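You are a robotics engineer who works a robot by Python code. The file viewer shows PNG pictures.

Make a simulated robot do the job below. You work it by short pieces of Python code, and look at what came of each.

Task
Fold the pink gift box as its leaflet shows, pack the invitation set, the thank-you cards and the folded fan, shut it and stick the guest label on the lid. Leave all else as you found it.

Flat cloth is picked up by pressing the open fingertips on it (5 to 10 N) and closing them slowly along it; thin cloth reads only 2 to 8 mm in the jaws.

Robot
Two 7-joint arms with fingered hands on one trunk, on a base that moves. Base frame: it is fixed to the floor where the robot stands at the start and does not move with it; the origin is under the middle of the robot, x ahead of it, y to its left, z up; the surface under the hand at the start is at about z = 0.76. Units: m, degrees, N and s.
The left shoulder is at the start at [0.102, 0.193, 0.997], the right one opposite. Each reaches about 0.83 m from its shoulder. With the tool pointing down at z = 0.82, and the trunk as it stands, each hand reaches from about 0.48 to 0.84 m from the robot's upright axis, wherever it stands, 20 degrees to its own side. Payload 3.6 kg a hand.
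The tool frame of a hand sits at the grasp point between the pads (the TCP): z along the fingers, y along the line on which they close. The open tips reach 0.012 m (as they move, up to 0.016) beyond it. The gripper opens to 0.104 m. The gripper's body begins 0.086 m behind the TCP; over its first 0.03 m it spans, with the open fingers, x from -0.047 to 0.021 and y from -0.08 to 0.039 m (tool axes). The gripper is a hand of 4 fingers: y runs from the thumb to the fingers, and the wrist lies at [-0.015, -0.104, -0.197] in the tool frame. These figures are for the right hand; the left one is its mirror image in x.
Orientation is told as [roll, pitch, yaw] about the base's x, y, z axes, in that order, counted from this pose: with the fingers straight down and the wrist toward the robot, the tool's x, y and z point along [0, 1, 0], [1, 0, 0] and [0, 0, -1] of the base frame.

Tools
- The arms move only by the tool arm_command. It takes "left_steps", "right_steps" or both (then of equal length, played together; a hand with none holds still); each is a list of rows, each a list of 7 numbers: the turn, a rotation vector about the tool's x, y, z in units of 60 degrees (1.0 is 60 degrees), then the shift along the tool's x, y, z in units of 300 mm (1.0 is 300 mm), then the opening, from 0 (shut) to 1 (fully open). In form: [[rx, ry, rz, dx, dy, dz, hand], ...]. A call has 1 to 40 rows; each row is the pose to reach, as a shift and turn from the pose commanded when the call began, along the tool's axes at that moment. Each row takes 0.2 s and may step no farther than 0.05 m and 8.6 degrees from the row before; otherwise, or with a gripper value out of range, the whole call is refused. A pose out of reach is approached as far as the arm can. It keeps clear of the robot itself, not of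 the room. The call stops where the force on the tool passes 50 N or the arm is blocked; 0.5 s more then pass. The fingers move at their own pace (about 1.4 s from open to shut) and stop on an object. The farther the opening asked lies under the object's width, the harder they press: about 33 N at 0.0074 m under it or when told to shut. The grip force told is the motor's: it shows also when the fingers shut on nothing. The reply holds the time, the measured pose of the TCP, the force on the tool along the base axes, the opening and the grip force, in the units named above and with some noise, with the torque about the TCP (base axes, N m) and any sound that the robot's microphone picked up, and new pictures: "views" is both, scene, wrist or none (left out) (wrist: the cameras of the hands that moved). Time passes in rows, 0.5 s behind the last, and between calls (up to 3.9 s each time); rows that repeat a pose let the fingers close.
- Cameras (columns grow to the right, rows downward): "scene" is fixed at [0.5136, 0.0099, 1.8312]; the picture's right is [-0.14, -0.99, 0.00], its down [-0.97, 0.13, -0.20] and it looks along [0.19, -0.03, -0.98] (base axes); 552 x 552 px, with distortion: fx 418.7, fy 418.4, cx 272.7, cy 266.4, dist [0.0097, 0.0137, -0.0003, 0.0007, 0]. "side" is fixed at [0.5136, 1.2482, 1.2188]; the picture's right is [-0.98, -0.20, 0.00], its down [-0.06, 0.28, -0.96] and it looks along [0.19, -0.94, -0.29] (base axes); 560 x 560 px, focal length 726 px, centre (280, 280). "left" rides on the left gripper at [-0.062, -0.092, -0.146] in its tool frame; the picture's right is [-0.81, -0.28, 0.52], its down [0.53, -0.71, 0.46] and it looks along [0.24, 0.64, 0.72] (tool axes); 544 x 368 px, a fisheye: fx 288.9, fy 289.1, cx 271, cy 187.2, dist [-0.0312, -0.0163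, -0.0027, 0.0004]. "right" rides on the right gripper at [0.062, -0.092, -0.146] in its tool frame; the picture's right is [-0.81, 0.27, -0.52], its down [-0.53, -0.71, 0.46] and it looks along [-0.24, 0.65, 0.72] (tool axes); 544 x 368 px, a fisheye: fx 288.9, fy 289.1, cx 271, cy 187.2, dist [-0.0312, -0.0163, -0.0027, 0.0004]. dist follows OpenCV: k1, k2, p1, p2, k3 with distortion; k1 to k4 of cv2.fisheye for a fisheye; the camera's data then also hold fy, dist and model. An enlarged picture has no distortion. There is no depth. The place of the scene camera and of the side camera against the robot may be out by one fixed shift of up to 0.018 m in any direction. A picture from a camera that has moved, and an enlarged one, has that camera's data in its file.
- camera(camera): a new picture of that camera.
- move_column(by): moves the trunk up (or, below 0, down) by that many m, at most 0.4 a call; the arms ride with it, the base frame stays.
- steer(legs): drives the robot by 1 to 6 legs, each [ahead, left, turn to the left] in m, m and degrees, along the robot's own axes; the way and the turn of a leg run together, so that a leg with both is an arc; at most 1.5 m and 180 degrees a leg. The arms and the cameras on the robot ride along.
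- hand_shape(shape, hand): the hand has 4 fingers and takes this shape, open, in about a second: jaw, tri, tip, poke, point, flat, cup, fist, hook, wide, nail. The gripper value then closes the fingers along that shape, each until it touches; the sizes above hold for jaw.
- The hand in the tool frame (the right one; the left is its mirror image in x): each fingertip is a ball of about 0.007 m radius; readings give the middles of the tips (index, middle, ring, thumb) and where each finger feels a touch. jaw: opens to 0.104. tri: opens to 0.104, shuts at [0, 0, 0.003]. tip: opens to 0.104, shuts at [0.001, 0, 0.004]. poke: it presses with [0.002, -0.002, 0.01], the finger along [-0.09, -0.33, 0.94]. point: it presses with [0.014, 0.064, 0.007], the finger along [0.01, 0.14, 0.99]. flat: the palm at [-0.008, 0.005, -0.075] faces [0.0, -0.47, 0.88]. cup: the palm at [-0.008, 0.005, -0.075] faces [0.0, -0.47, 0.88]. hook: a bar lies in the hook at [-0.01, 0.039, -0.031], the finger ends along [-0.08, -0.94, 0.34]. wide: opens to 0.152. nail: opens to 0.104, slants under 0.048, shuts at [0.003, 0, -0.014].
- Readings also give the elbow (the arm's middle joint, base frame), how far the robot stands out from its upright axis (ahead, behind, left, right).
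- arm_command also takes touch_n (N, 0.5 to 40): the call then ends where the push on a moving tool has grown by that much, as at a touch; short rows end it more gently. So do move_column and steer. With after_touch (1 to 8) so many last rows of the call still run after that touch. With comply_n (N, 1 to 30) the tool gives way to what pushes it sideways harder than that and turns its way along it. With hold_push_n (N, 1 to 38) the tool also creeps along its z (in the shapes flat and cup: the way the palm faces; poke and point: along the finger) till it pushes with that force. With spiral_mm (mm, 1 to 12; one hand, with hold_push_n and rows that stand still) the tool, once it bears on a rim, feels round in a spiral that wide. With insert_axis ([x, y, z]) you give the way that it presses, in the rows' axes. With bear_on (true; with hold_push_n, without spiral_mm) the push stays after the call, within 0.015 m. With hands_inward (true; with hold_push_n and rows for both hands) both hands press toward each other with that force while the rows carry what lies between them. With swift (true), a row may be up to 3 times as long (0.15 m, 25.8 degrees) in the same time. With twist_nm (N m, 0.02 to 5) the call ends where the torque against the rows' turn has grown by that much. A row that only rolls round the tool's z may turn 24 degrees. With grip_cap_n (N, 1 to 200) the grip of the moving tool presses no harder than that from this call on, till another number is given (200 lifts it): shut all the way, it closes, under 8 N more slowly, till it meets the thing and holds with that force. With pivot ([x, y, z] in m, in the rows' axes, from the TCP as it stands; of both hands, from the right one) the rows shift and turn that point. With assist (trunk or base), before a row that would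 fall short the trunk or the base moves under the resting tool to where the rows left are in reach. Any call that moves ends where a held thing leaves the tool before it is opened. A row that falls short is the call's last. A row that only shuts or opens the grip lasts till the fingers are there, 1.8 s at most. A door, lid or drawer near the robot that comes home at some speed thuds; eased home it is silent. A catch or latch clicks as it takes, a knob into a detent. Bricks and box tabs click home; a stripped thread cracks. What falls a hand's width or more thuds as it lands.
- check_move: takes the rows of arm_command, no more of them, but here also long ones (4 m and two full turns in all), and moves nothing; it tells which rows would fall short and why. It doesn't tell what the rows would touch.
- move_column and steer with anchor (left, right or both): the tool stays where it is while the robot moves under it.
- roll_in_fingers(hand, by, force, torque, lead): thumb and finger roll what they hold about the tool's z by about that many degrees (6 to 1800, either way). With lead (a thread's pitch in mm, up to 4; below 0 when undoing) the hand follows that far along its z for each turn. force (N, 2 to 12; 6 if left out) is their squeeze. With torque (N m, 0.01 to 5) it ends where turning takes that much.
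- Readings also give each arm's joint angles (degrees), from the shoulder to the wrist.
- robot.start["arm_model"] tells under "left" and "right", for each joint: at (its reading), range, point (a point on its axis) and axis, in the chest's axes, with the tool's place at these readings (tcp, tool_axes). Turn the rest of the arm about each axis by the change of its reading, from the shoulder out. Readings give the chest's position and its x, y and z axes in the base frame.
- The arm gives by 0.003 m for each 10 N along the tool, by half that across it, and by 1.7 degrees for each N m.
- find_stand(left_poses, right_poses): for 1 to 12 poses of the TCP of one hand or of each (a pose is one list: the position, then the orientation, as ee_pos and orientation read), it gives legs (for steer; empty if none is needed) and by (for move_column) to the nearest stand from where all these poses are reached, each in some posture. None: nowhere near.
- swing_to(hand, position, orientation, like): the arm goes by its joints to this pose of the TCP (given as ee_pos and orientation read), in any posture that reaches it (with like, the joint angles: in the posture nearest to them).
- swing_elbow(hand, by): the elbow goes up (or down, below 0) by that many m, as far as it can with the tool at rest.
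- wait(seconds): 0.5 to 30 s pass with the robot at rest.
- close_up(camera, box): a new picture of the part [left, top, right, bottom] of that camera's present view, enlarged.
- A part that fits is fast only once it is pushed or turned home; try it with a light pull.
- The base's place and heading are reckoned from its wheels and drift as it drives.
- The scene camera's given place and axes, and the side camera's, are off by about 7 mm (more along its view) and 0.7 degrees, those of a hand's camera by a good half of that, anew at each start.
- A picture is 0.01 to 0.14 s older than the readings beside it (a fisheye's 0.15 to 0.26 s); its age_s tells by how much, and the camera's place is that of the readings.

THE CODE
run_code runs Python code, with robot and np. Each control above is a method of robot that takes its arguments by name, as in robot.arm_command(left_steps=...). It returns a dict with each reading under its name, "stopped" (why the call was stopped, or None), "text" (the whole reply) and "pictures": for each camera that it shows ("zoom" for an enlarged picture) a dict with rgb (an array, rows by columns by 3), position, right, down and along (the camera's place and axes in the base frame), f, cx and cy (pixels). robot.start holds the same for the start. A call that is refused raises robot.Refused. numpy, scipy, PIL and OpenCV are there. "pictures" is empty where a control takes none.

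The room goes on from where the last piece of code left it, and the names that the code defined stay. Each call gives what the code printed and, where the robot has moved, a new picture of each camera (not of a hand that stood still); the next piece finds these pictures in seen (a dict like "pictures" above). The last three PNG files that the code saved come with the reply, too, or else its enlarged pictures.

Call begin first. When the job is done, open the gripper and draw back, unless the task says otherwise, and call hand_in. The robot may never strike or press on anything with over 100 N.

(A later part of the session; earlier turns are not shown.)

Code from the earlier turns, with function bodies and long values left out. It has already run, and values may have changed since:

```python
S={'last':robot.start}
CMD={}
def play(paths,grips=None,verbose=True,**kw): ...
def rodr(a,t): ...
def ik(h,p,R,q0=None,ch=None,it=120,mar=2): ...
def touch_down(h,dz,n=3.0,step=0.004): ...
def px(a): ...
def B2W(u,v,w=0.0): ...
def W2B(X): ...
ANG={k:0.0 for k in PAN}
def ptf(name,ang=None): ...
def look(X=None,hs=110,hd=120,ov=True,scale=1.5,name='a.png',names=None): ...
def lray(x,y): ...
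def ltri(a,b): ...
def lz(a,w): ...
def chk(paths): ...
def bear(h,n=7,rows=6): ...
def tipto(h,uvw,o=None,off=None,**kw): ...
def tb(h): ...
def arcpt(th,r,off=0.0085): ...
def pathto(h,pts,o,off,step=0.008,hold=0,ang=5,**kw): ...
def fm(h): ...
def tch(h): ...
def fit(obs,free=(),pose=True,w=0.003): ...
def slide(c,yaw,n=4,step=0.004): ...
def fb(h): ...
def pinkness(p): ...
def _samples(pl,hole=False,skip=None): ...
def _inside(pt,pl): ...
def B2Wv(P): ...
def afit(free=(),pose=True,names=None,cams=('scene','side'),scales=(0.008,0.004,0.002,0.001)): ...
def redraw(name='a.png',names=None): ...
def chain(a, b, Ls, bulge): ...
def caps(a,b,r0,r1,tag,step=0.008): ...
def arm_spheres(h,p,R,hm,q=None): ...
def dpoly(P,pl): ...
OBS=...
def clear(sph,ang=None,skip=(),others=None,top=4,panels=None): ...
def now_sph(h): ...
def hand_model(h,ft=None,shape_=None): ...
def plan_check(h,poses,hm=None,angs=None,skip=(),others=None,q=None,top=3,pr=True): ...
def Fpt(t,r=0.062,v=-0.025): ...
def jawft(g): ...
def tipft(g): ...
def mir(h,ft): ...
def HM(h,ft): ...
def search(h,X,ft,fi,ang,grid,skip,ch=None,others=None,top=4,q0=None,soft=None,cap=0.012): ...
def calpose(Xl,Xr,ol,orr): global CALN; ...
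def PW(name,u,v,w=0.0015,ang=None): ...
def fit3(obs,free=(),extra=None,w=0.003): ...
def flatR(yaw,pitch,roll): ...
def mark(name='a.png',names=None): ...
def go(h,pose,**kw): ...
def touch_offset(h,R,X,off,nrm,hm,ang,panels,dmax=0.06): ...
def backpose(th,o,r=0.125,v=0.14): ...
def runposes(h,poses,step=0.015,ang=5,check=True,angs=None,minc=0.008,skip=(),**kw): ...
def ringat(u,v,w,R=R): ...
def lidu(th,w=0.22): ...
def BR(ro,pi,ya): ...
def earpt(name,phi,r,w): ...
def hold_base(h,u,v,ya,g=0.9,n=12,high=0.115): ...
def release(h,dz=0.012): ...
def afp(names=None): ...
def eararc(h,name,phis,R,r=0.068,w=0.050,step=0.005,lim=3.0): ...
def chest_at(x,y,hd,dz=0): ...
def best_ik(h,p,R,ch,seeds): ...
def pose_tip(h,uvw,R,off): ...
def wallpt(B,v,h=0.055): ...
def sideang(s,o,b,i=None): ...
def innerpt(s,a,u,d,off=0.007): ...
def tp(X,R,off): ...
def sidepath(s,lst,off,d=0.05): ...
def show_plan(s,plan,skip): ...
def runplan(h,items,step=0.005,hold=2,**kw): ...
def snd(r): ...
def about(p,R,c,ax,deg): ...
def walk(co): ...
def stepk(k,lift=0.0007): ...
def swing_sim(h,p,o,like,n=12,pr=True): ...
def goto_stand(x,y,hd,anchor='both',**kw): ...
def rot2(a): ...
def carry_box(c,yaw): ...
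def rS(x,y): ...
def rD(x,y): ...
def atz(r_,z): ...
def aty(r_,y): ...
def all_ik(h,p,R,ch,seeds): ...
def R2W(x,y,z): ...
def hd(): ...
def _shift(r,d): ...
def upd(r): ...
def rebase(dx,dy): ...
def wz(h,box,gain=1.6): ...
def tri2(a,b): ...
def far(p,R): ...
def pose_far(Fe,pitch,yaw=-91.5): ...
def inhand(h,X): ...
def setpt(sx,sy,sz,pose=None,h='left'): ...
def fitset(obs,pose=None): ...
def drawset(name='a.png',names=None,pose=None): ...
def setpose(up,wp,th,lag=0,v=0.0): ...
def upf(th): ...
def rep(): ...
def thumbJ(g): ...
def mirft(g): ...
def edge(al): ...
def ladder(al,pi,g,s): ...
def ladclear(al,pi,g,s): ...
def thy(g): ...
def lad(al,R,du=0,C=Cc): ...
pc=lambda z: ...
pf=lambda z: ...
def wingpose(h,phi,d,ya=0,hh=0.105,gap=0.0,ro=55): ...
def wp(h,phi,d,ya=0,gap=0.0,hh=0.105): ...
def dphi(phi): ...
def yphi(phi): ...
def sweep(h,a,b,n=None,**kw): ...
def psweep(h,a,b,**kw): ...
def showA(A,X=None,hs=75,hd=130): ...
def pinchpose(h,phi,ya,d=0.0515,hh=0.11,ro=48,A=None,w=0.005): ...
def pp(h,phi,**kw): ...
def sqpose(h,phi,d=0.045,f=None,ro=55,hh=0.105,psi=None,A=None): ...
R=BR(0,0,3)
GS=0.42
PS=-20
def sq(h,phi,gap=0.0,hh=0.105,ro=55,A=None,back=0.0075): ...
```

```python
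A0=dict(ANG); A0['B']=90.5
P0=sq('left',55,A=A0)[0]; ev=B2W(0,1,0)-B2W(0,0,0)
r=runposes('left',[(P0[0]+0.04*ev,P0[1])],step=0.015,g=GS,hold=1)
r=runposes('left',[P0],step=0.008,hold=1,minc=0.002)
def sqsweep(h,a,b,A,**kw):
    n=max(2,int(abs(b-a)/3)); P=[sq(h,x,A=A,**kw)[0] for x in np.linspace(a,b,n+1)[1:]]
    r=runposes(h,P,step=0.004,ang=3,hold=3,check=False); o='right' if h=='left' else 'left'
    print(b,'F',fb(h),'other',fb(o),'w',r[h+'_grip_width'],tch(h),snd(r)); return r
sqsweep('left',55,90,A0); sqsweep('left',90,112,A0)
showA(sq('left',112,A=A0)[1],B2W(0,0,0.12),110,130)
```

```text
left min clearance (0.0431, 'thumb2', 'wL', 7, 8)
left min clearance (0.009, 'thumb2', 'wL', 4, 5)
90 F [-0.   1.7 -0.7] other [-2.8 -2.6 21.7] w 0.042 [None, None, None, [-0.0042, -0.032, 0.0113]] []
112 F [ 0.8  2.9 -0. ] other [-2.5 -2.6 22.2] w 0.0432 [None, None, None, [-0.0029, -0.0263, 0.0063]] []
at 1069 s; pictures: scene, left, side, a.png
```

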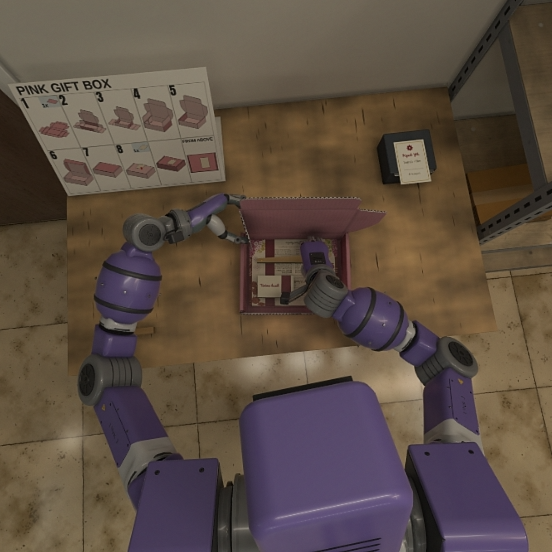

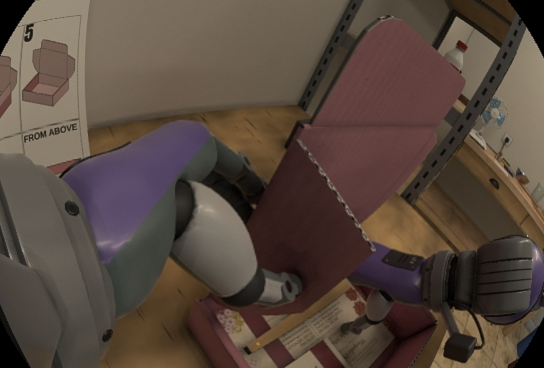

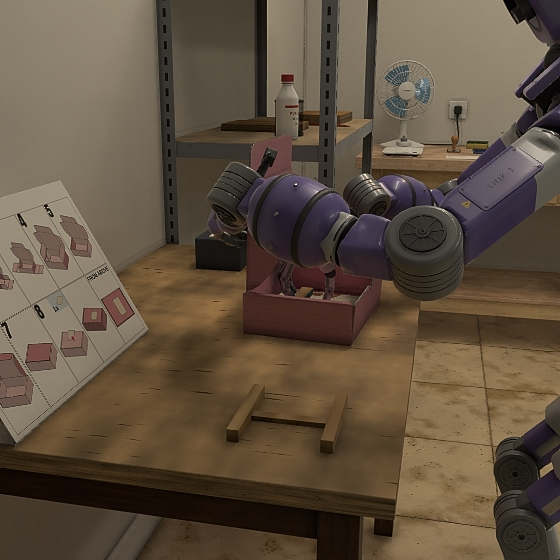

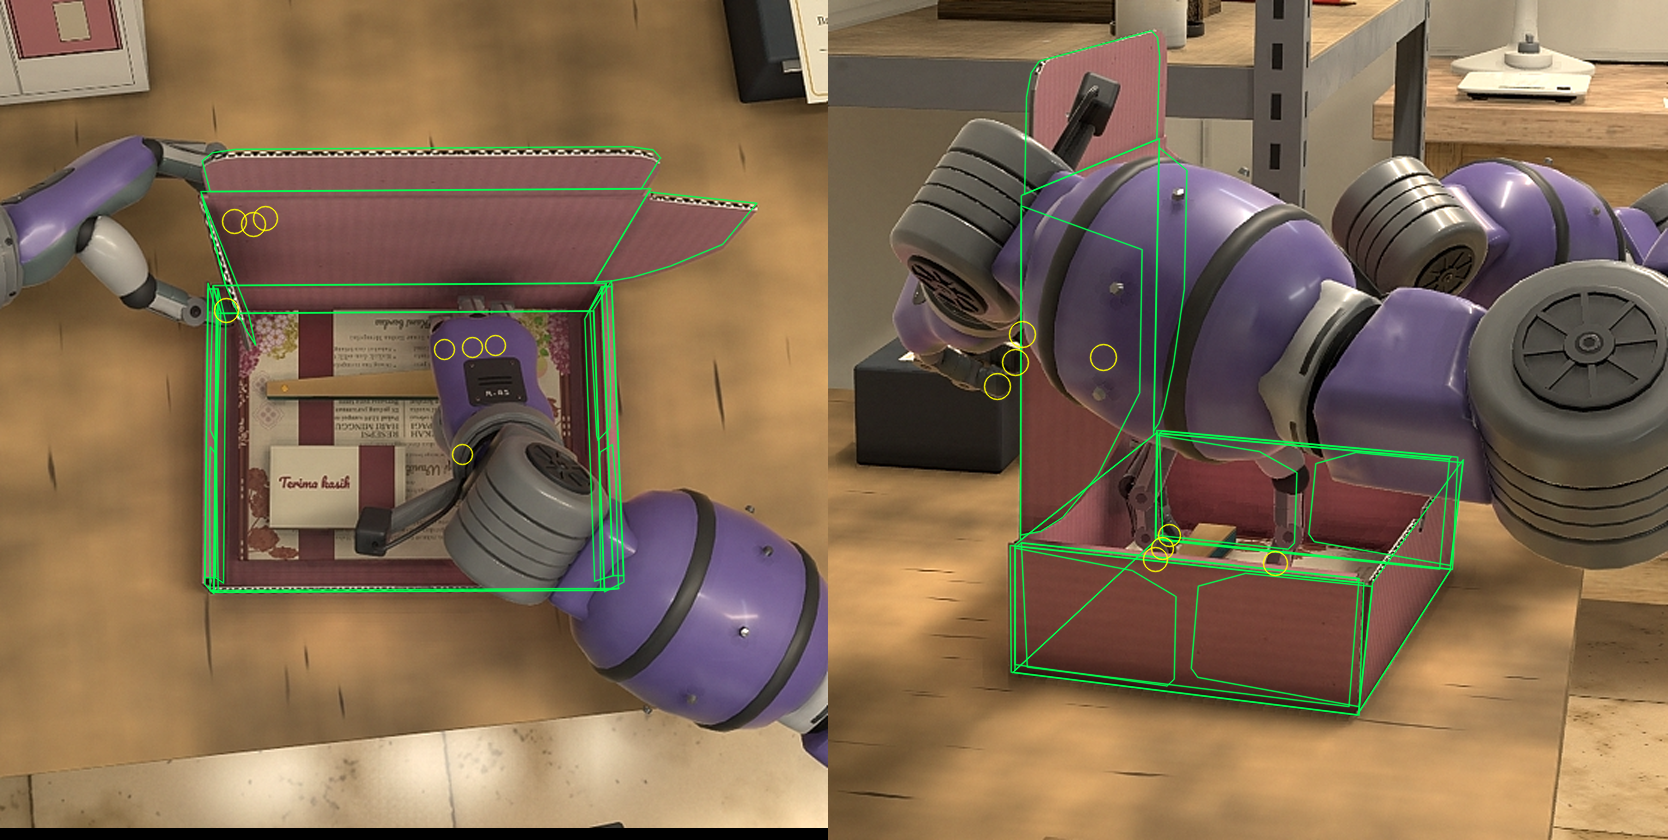

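```python
sqsweep('left',112,125,A0)
sqsweep('left',125,70,A0)
r=runposes('left',[(CMD['left'][0]+0.02*ev,CMD['left'][1])],step=0.008,check=False)
look(B2W(0.05,0.08,0.15),hs=75,hd=130); A=dict(ANG); ANG['wL']=90; mark(); ANG.update(A)
```

```text
125 F [-0.1  3.5  0.4] other [-2.  -2.2 22.3] w 0.0435 [None, None, None, [-0.0024, -0.0258, 0.0062]] []
70 F [-0.1 -0.3  0.2] other [-2.1 -1.4 21.5] w 0.0434 None []
at 1076 s; pictures: scene, left, side, a.png
```

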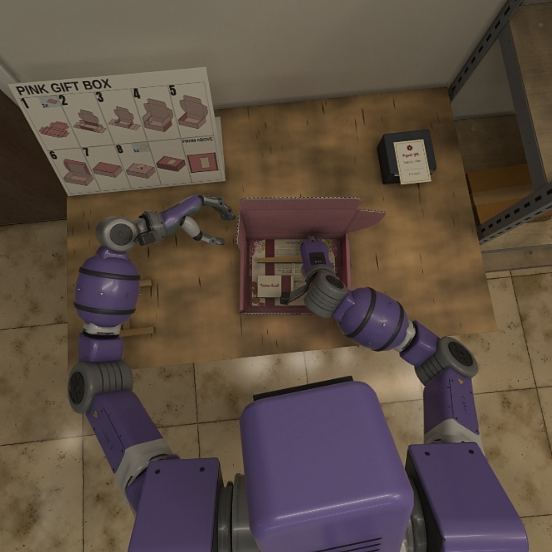

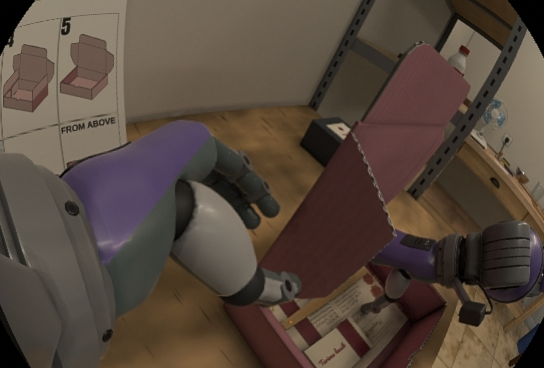

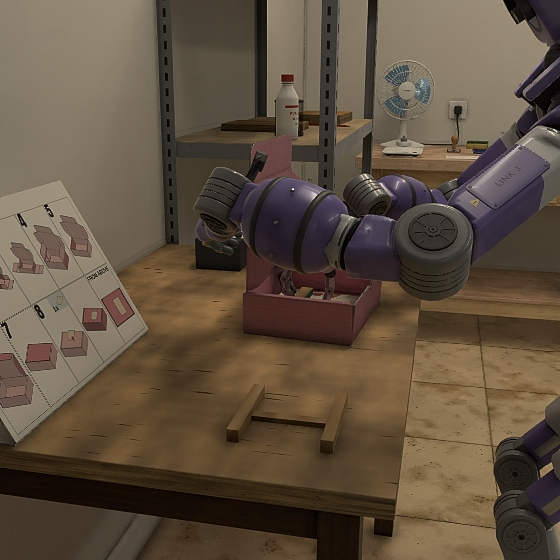

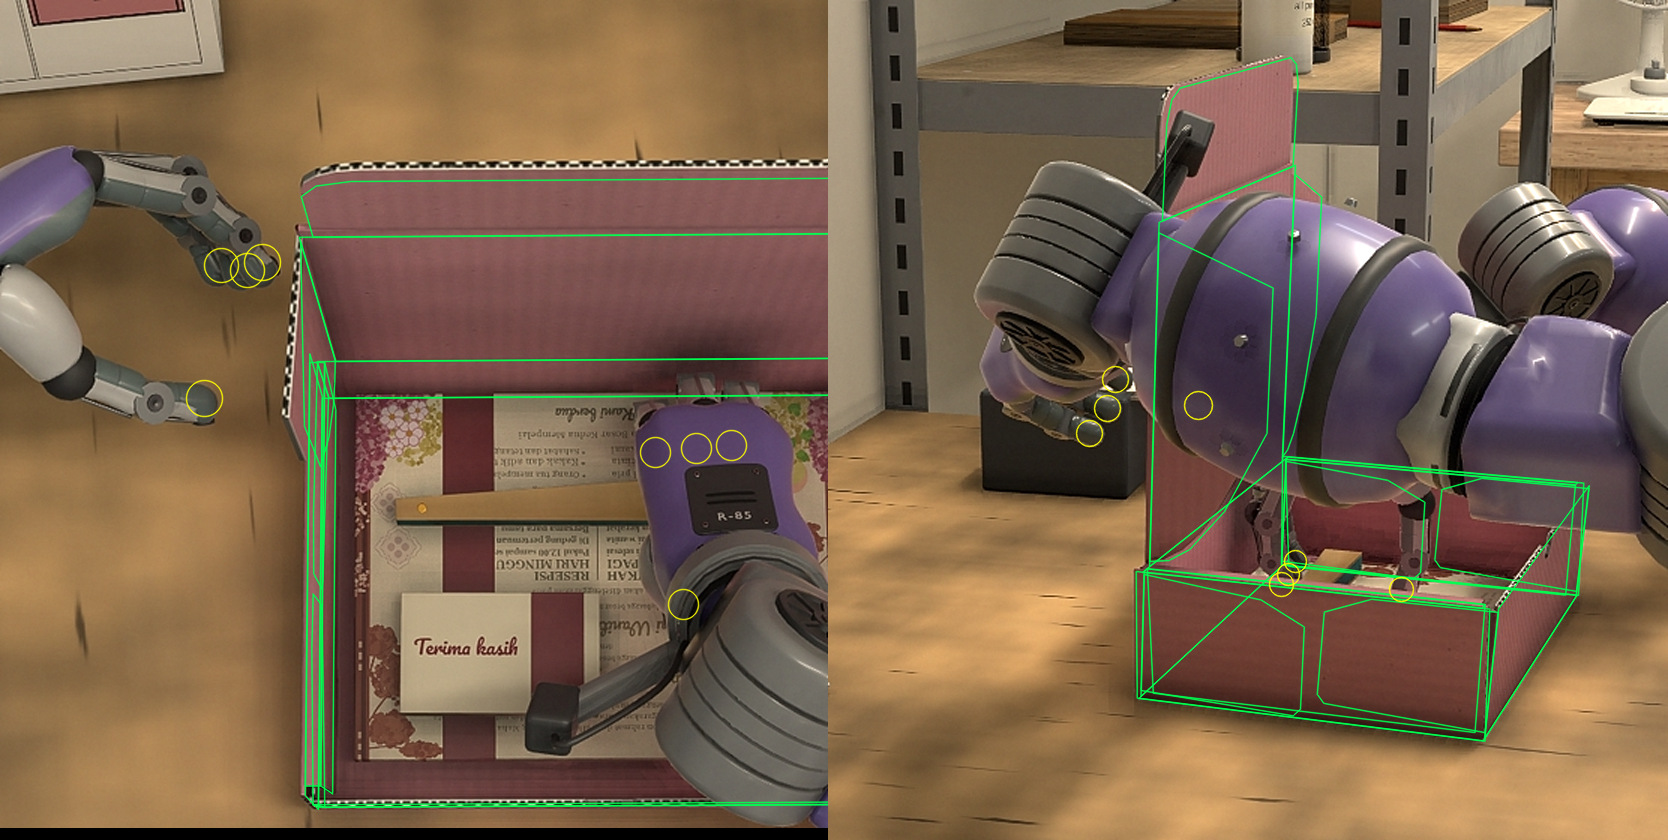

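```python
ANG['wL']=85
fit([('wL',0.331,0.184,(287,416)),('wL',0.354,0.12,(298,236)),('lid',0.3595,0.12,(299,227)),('tuck',0.427,0.097,(346,164)),('wL',0.253,0.184,(301,455))],free=('B','wL'),pose=False,w=0.0015)
redraw()
```

```text
BOX {'c': array([ 0.6893, -0.058 ]), 'yaw': -7.068720428639909} {'B': 91.1, 'wL': 83.7} res mm [0.9 1.9 0.2 1.7 1.8]
at 1076 s; pictures: a.png
```

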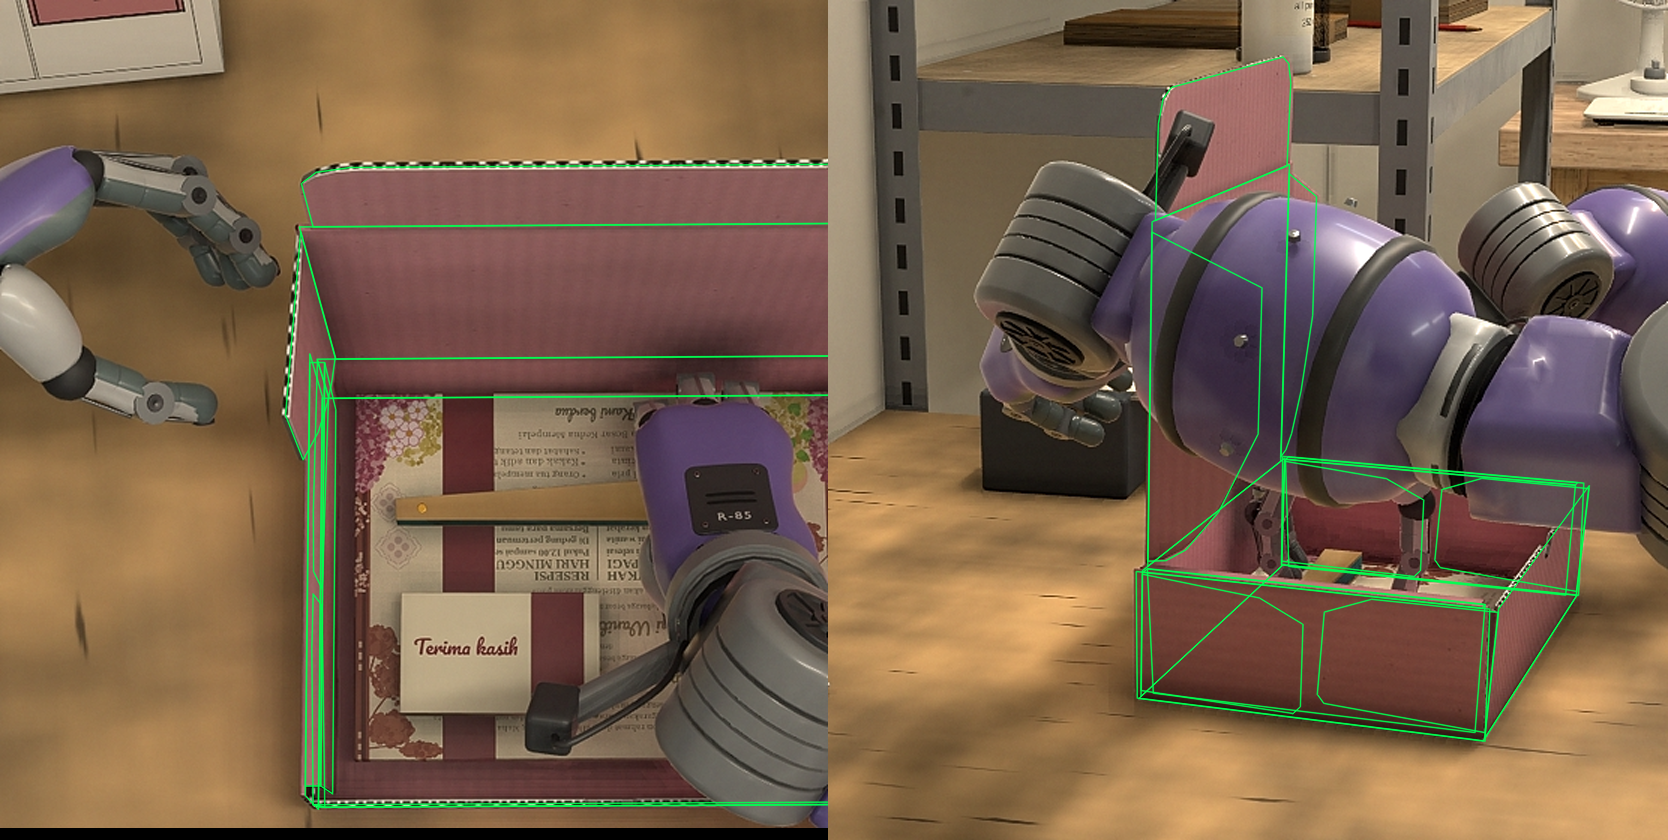

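```python
r=runposes('left',[sq('left',78,A=A0)[0]],step=0.008,check=False)
sqsweep('left',78,120,A0); sqsweep('left',120,132,A0)
showA(sq('left',132,A=A0)[1],B2W(0.05,0.08,0.15),75,130); import shutil; shutil.copy('a.png','b.png')
sqsweep('left',132,70,A0)
r=runposes('left',[(CMD['left'][0]+0.02*ev,CMD['left'][1])],step=0.008,check=False)
look(B2W(0.05,0.08,0.15),hs=75,hd=130); redraw(names=[])
```

```text
120 F [0.1 2.7 0.1] other [-2.2 -1.6 21.6] w 0.044 [None, None, None, [-0.0022, -0.0244, 0.0062]] []
132 F [-0.6  2.8  0.3] other [-1.8 -1.9 21.7] w 0.0446 [None, None, None, [-0.0032, -0.0249, 0.0065]] []
70 F [ 0.2 -0.4  0.1] other [-1.6 -1.4 21.6] w 0.0429 None []
at 1088 s; pictures: scene, side, b.png, a.png
```

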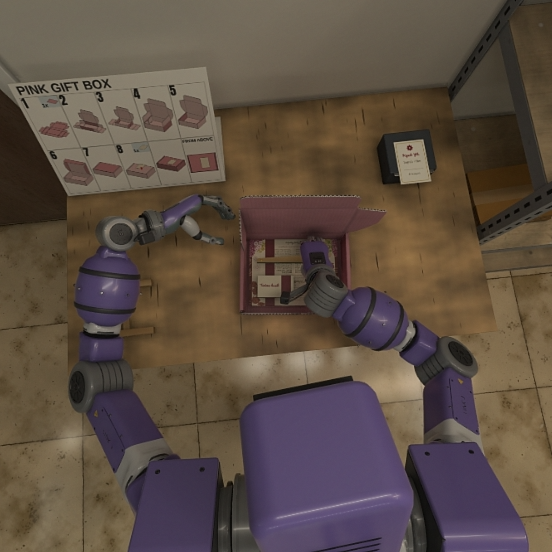

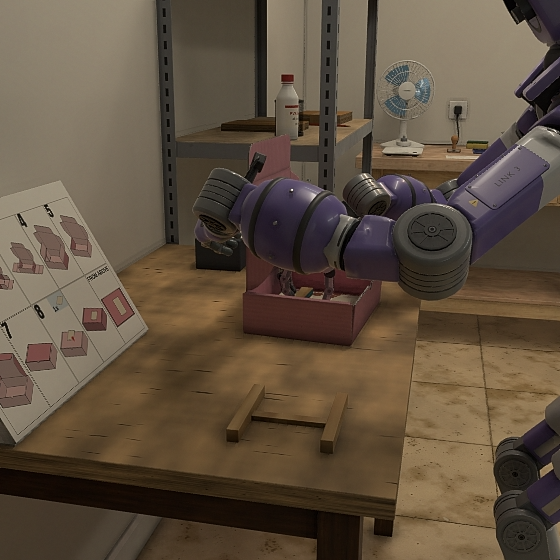

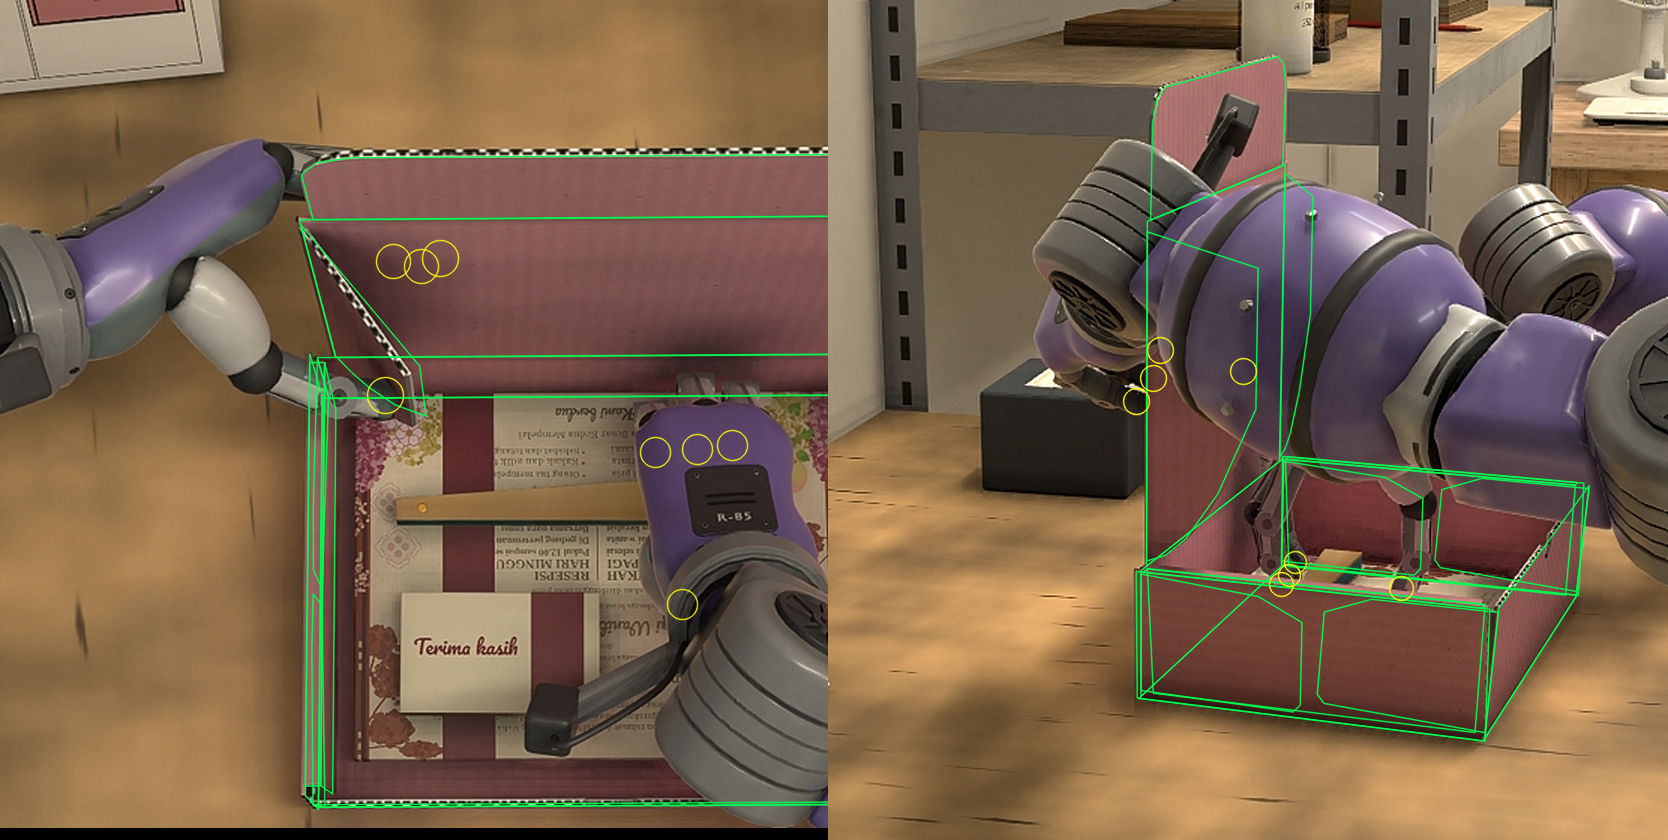

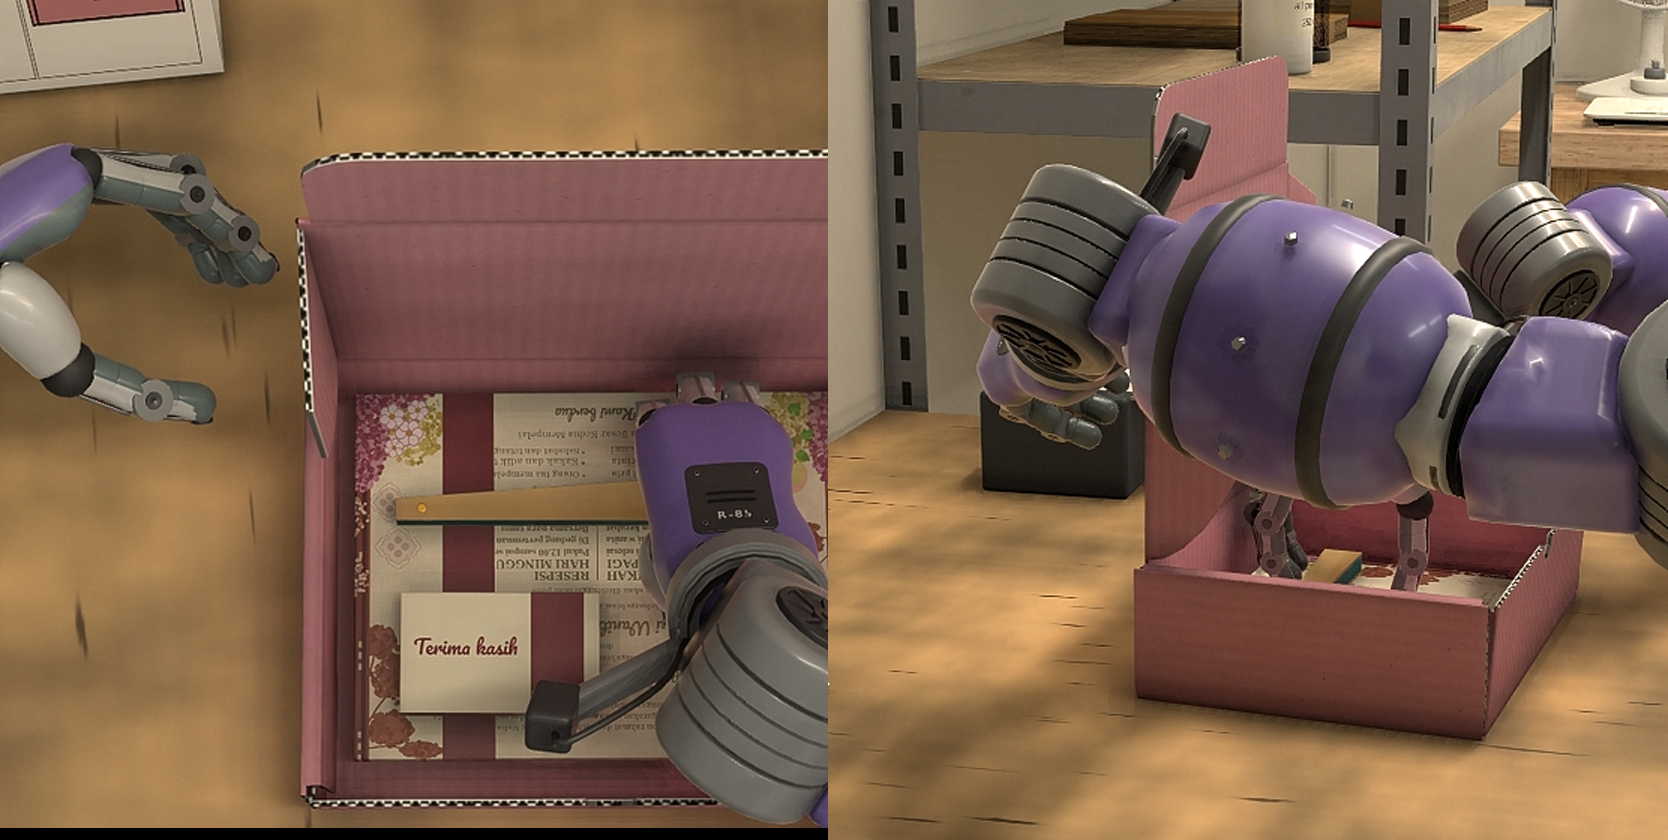

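```python
ANG['wL']=90
fit([('wL',0.331,0.184,(310,413)),('wL',0.354,0.12,(301,227)),('lid',0.3595,0.12,(300,219)),('tuck',0.427,0.097,(346,156)),('wL',0.253,0.184,(325,456))],free=('B','wL'),pose=False,w=0.0015)
release('right'); R=CMD['right'][1]
r=runposes('right',[(B2W(0.022,-0.035,0.06),R),(B2W(0.0,-0.04,0.125),R)],step=0.012,check=False)
r=runposes('right',[(B2W(0.02,-0.26,0.20),BR(48,0,0))],step=0.02,g=0.5)
r=runposes('left',[(B2W(-0.05,0.22,0.17),BR(-25,0,0)),(B2W(-0.04,0.05,0.135),BR(0,0,-5)),(B2W(0.02,-0.016,0.10),BR(0,0,-5))],step=0.02,g=0.55,minc=0.004)
R=BR(0,0,-5)
r=runposes('left',[(B2W(0.026,-0.016,0.06),R),(B2W(0.026,-0.016,0.036),R)],step=0.01,hold=1,minc=-0.003); print(tb('left'),fb('left'))
touch_down('left',0.012,3,step=0.002); bear('left',22,7); print(tb('left'),fb('left'))
look(B2W(0.0,0.0,0.12),hs=110,hd=130); mark()
```

```text
BOX {'c': array([ 0.6893, -0.058 ]), 'yaw': -7.068720428639909} {'B': 90.6, 'wL': 92.0} res mm [1.1 0.7 0.7 1.7 0.2]
right min clearance (0.0221, 'index0', 'wR', 6, 12)
left min clearance (0.0134, 'ring0', 'wL', 14, 22)
left min clearance (0.0065, 'ring0', 'lid', 4, 8)
[[ 0.0599 -0.0251  0.0333]
 [ 0.0622 -0.0086  0.0324]
 [ 0.0642  0.0076  0.0365]
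 [-0.0113 -0.0129  0.034 ]] [-0.3 -0.9  0.5]
left p [ 0.7129 -0.0763  0.7867] o [-0.6, -0.6, -12.1] F [-0.7, 3.8, 23.8] M [0.06, 0.37, -0.01] w 0.0577 gf 0.2 q [73.1, 18.8, -67.3, 101.3, 15.7, -82.0, 61.1]
   >> left_touch: [[-0.0101, 0.0394, 0.0119], [0.0102, 0.0356, 0.0118], -, [-0.0029, -0.0432, 0.0112]]
   >> left joints allow a turn about the tool's z of: [140.0, -60.0]
[[ 0.0608 -0.024   0.0242]
 [ 0.0614 -0.0079  0.0232]
 [ 0.0645  0.0087  0.0271]
 [-0.0121 -0.0108  0.0244]] [-0.9  1.9 18.5]
at 1105 s; pictures: scene, right, left, side, a.png
```

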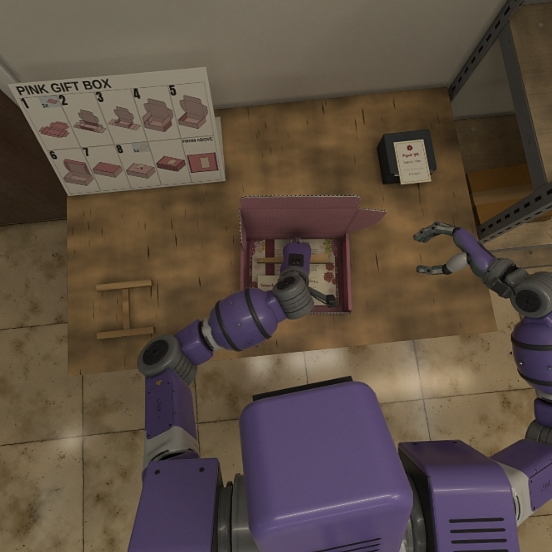

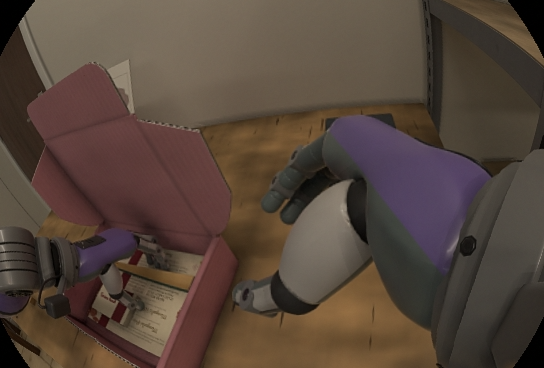

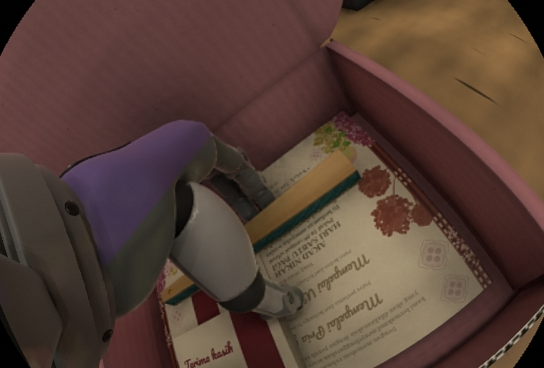

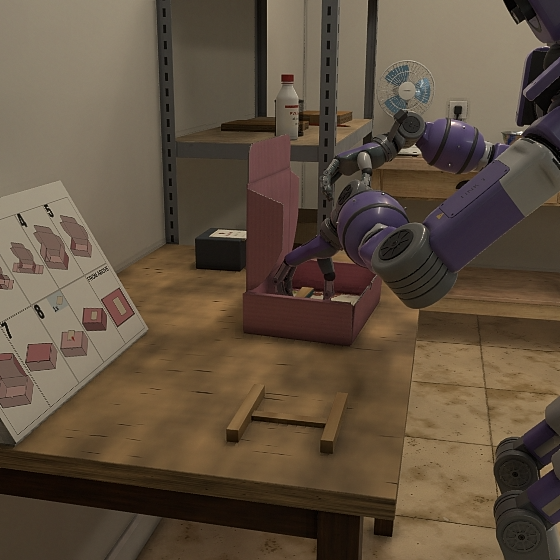

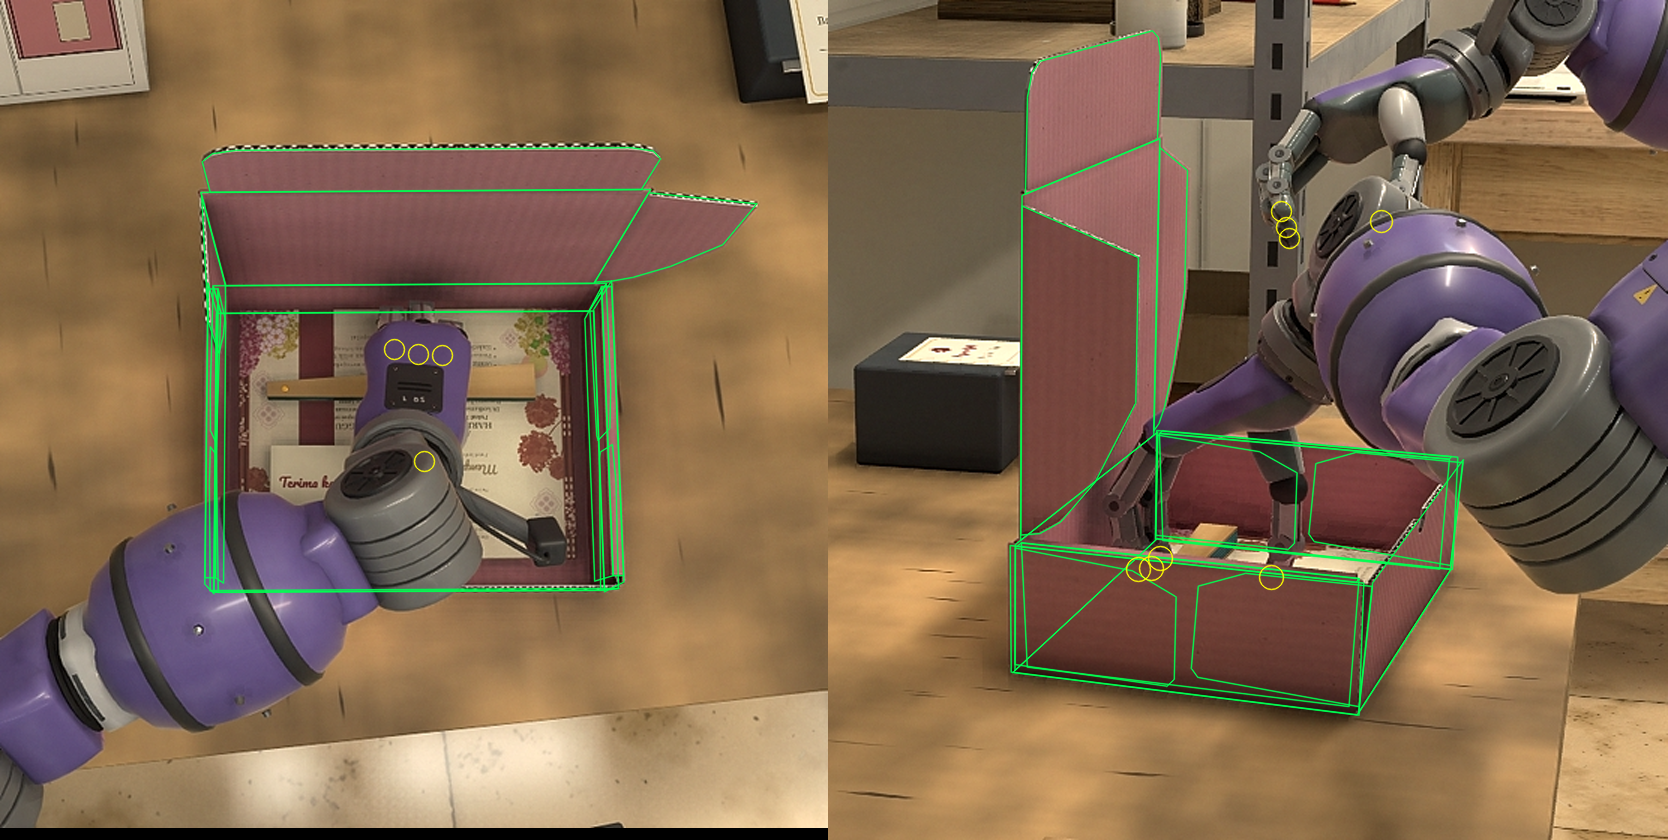

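```python
def pp(h,phi,**kw):
    A=dict(ANG); ya=float(np.interp(phi,[-1,10,20,35,55,80],[3,22,32,42,50,55]))
    return pinchpose(h,phi,ya,A=A,w=float(np.interp(phi,[0,30],[0.0015,0.005])))
items=[pp('right',x) for x in (-0.8,10,20,35,55,80)]
plan_check('right',[i[0] for i in items],hm=hand_model('right',jawft(0.02),'jaw'),angs=[i[1] for i in items],skip=(('index2','wR'),('middle2','wR'),('ring2','wR'),('thumb2','wR')),others=now_sph('left'),top=4)
P0=items[0][0]
r=runposes('right',[(P0[0]-0.05*ev,P0[1])],step=0.015,g=0.35,hold=1)
r=runposes('right',[P0],step=0.008,hold=1,minc=0.003); print(tb('right'))
look(B2W(0.05,-0.1,0.15),hs=75,hd=100); mark()
```

```text
0 ik0.0000 [ 57.  47. -18. 103.  71. -55.  44.] [(0.009, 'thumb1', 'wR'), (0.0411, 'index2', 'lid'), (0.0838, 'index2', 'tuck'), (0.1025, 'ring2', 'oR')]
1 ik0.0001 [ 49.  47. -17. 118.  42. -58.  77.] [(0.0074, 'middle1', 'wR'), (0.0422, 'index2', 'lid'), (0.0845, 'index2', 'tuck'), (0.1025, 'ring2', 'bR')]
2 ik0.0003 [ 46.  43. -17. 125.  27. -67.  90.] [(0.0064, 'middle1', 'wR'), (0.042, 'index2', 'lid'), (0.0843, 'index2', 'tuck'), (0.1006, 'ring2', 'bR')]
3 ik0.0002 [ 46.  38. -20. 131.  12. -79. 100.] [(0.0062, 'middle1', 'wR'), (0.0411, 'index2', 'lid'), (0.0835, 'index2', 'tuck'), (0.0962, 'ring2', 'bR')]
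4 ik0.0001 [ 47.  32. -25. 134.   0. -89. 105.] [(0.0083, 'index1', 'wR'), (0.0392, 'index2', 'lid'), (0.0745, 'wrist', 'other'), (0.0806, 'index1', 'tuck')]
5 ik0.0000 [ 49.  26. -31. 134.  -9. -97. 108.] [(0.0061, 'thumb1', 'wR'), (0.0365, 'index2', 'lid'), (0.0512, 'wrist', 'other'), (0.0747, 'index1', 'tuck')]
right min clearance (0.0379, 'index2', 'wR', 4, 6)
right min clearance (0.015, 'middle2', 'wR', 6, 7)
[[ 0.1208 -0.1696  0.1869]
 [ 0.1193 -0.1813  0.176 ]
 [ 0.1198 -0.195   0.1652]
 [ 0.0697 -0.1714  0.184 ]]
at 1110 s; pictures: scene, right, side, a.png
```

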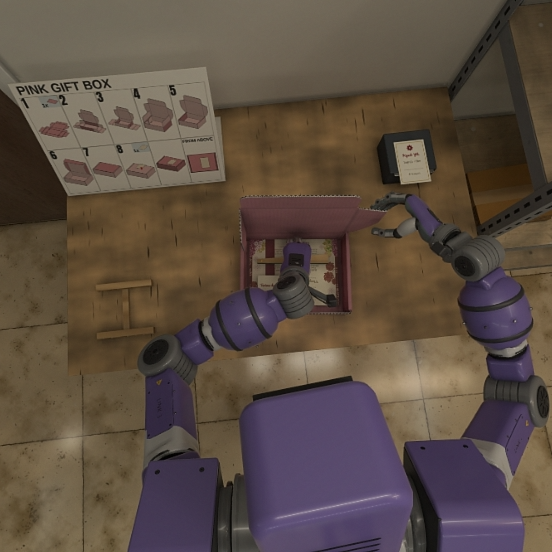

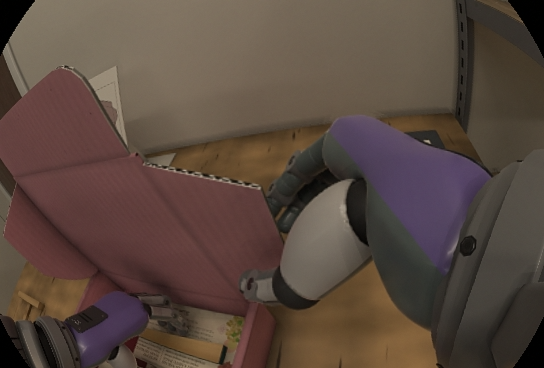

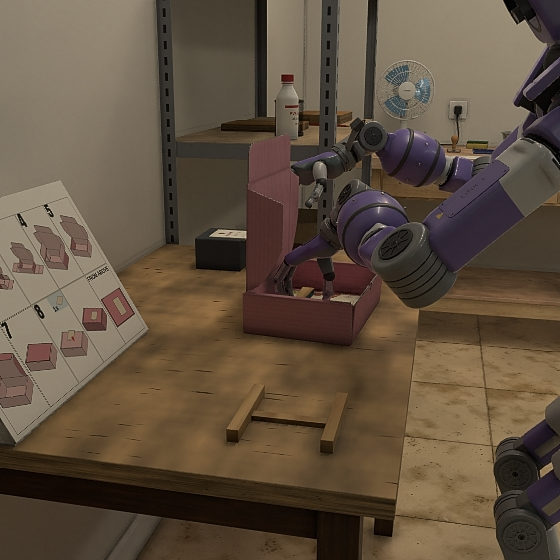

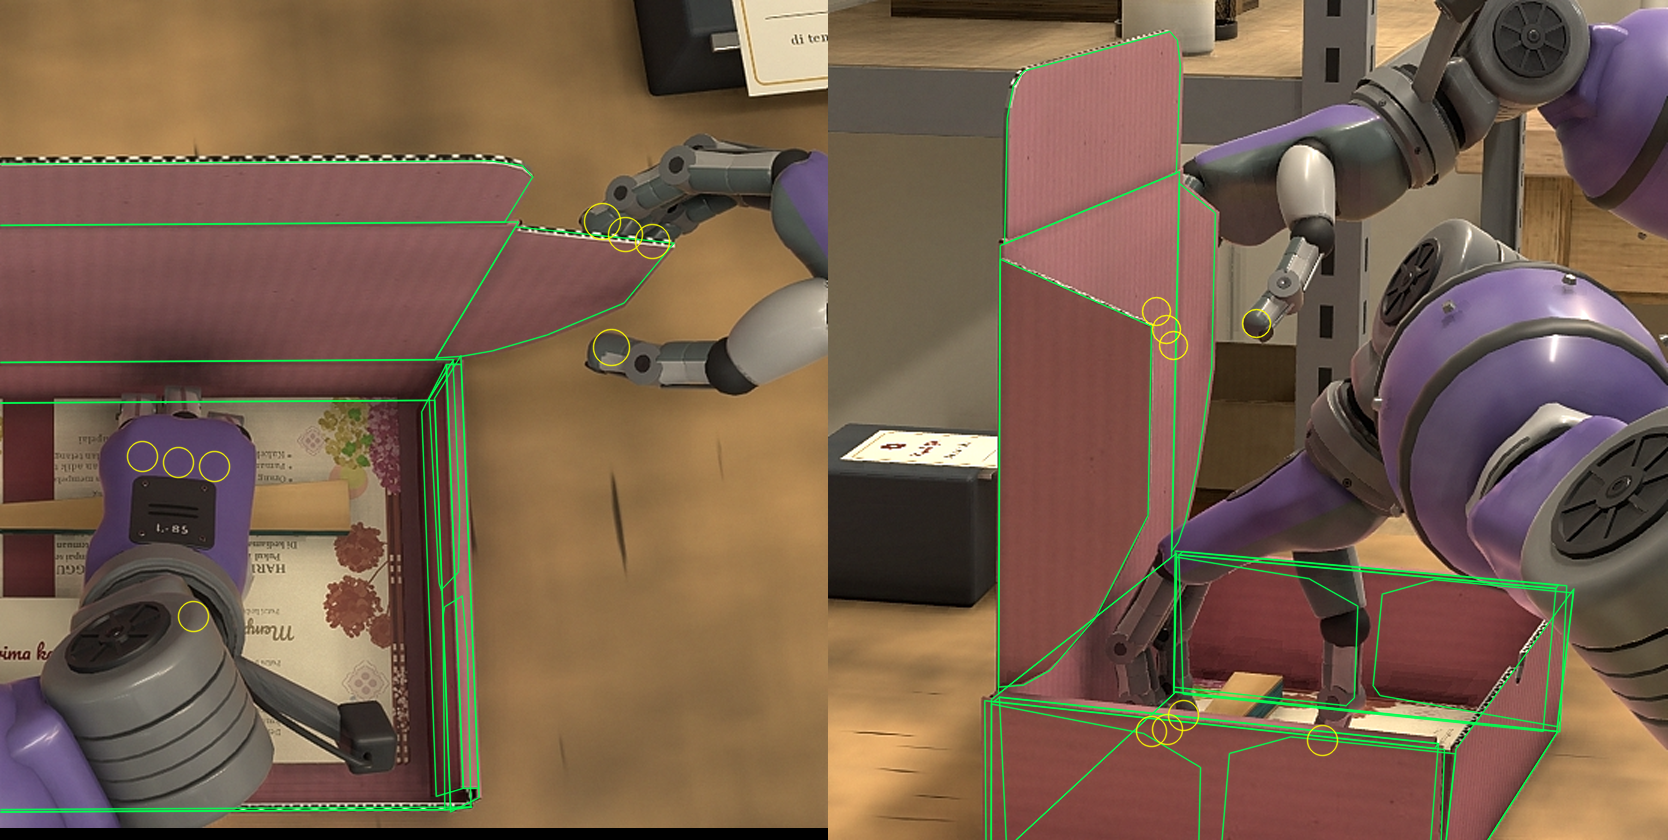

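```python
r=play({'right':[P0]*6},{'right':[0.25,0.18,0.12,0.06,0.0,0.0]},grip_cap_n=18,verbose=False); print(tch('right'),fb('right'))
psweep('right',-0.8,12); psweep('right',12,25); psweep('right',25,42); showA(pp('right',42)[1],B2W(0,0,0.12),110,130)
```

```text
[[0.0058, 0.0032, 0.0036], [-0.0102, 0.0043, 0.0037], [-0.0251, 0.005, 0.0079], [0.0009, 0.0013, 0.0017]] [-0.2 -0.  -0.1]
12 F [ 1.1 -1.8  0.3] M [-0.02, -0.09, 0.07] other [-0.3  1.  21.7] w 0.0056 18.0 [[0.0038, 0.003, 0.0015], [-0.012, 0.0037, 0.0033], [-0.0245, 0.005, 0.0065], [0.0004, 0.0004, 0.0009]] [] [46.8, 42.0, -12.9, 119.7, 37.7, -62.7, 76.2]
25 F [ 0.6 -4.2  0.6] M [-0.06, -0.08, 0.05] other [-0.5  1.2 21.4] w 0.0054 18.1 [[0.0039, 0.0033, 0.0023], [-0.0122, 0.0047, 0.0037], [-0.025, 0.0061, 0.0076], [0.0007, 0.0, 0.0015]] [] [44.6, 36.5, -13.9, 127.0, 21.0, -73.0, 88.2]
42 F [ 0.1 -3.6  1.2] M [-0.04, -0.02, 0.0] other [-0.   0.9 21.5] w 0.0056 18.6 [[0.0041, 0.0032, 0.0028], [-0.0109, 0.0046, 0.0032], [-0.0249, 0.0042, 0.0083], [0.0013, 0.0003, 0.001]] [] [44.3, 30.8, -18.3, 132.1, 6.2, -83.6, 96.6]
at 1120 s; pictures: scene, right, side, a.png
```

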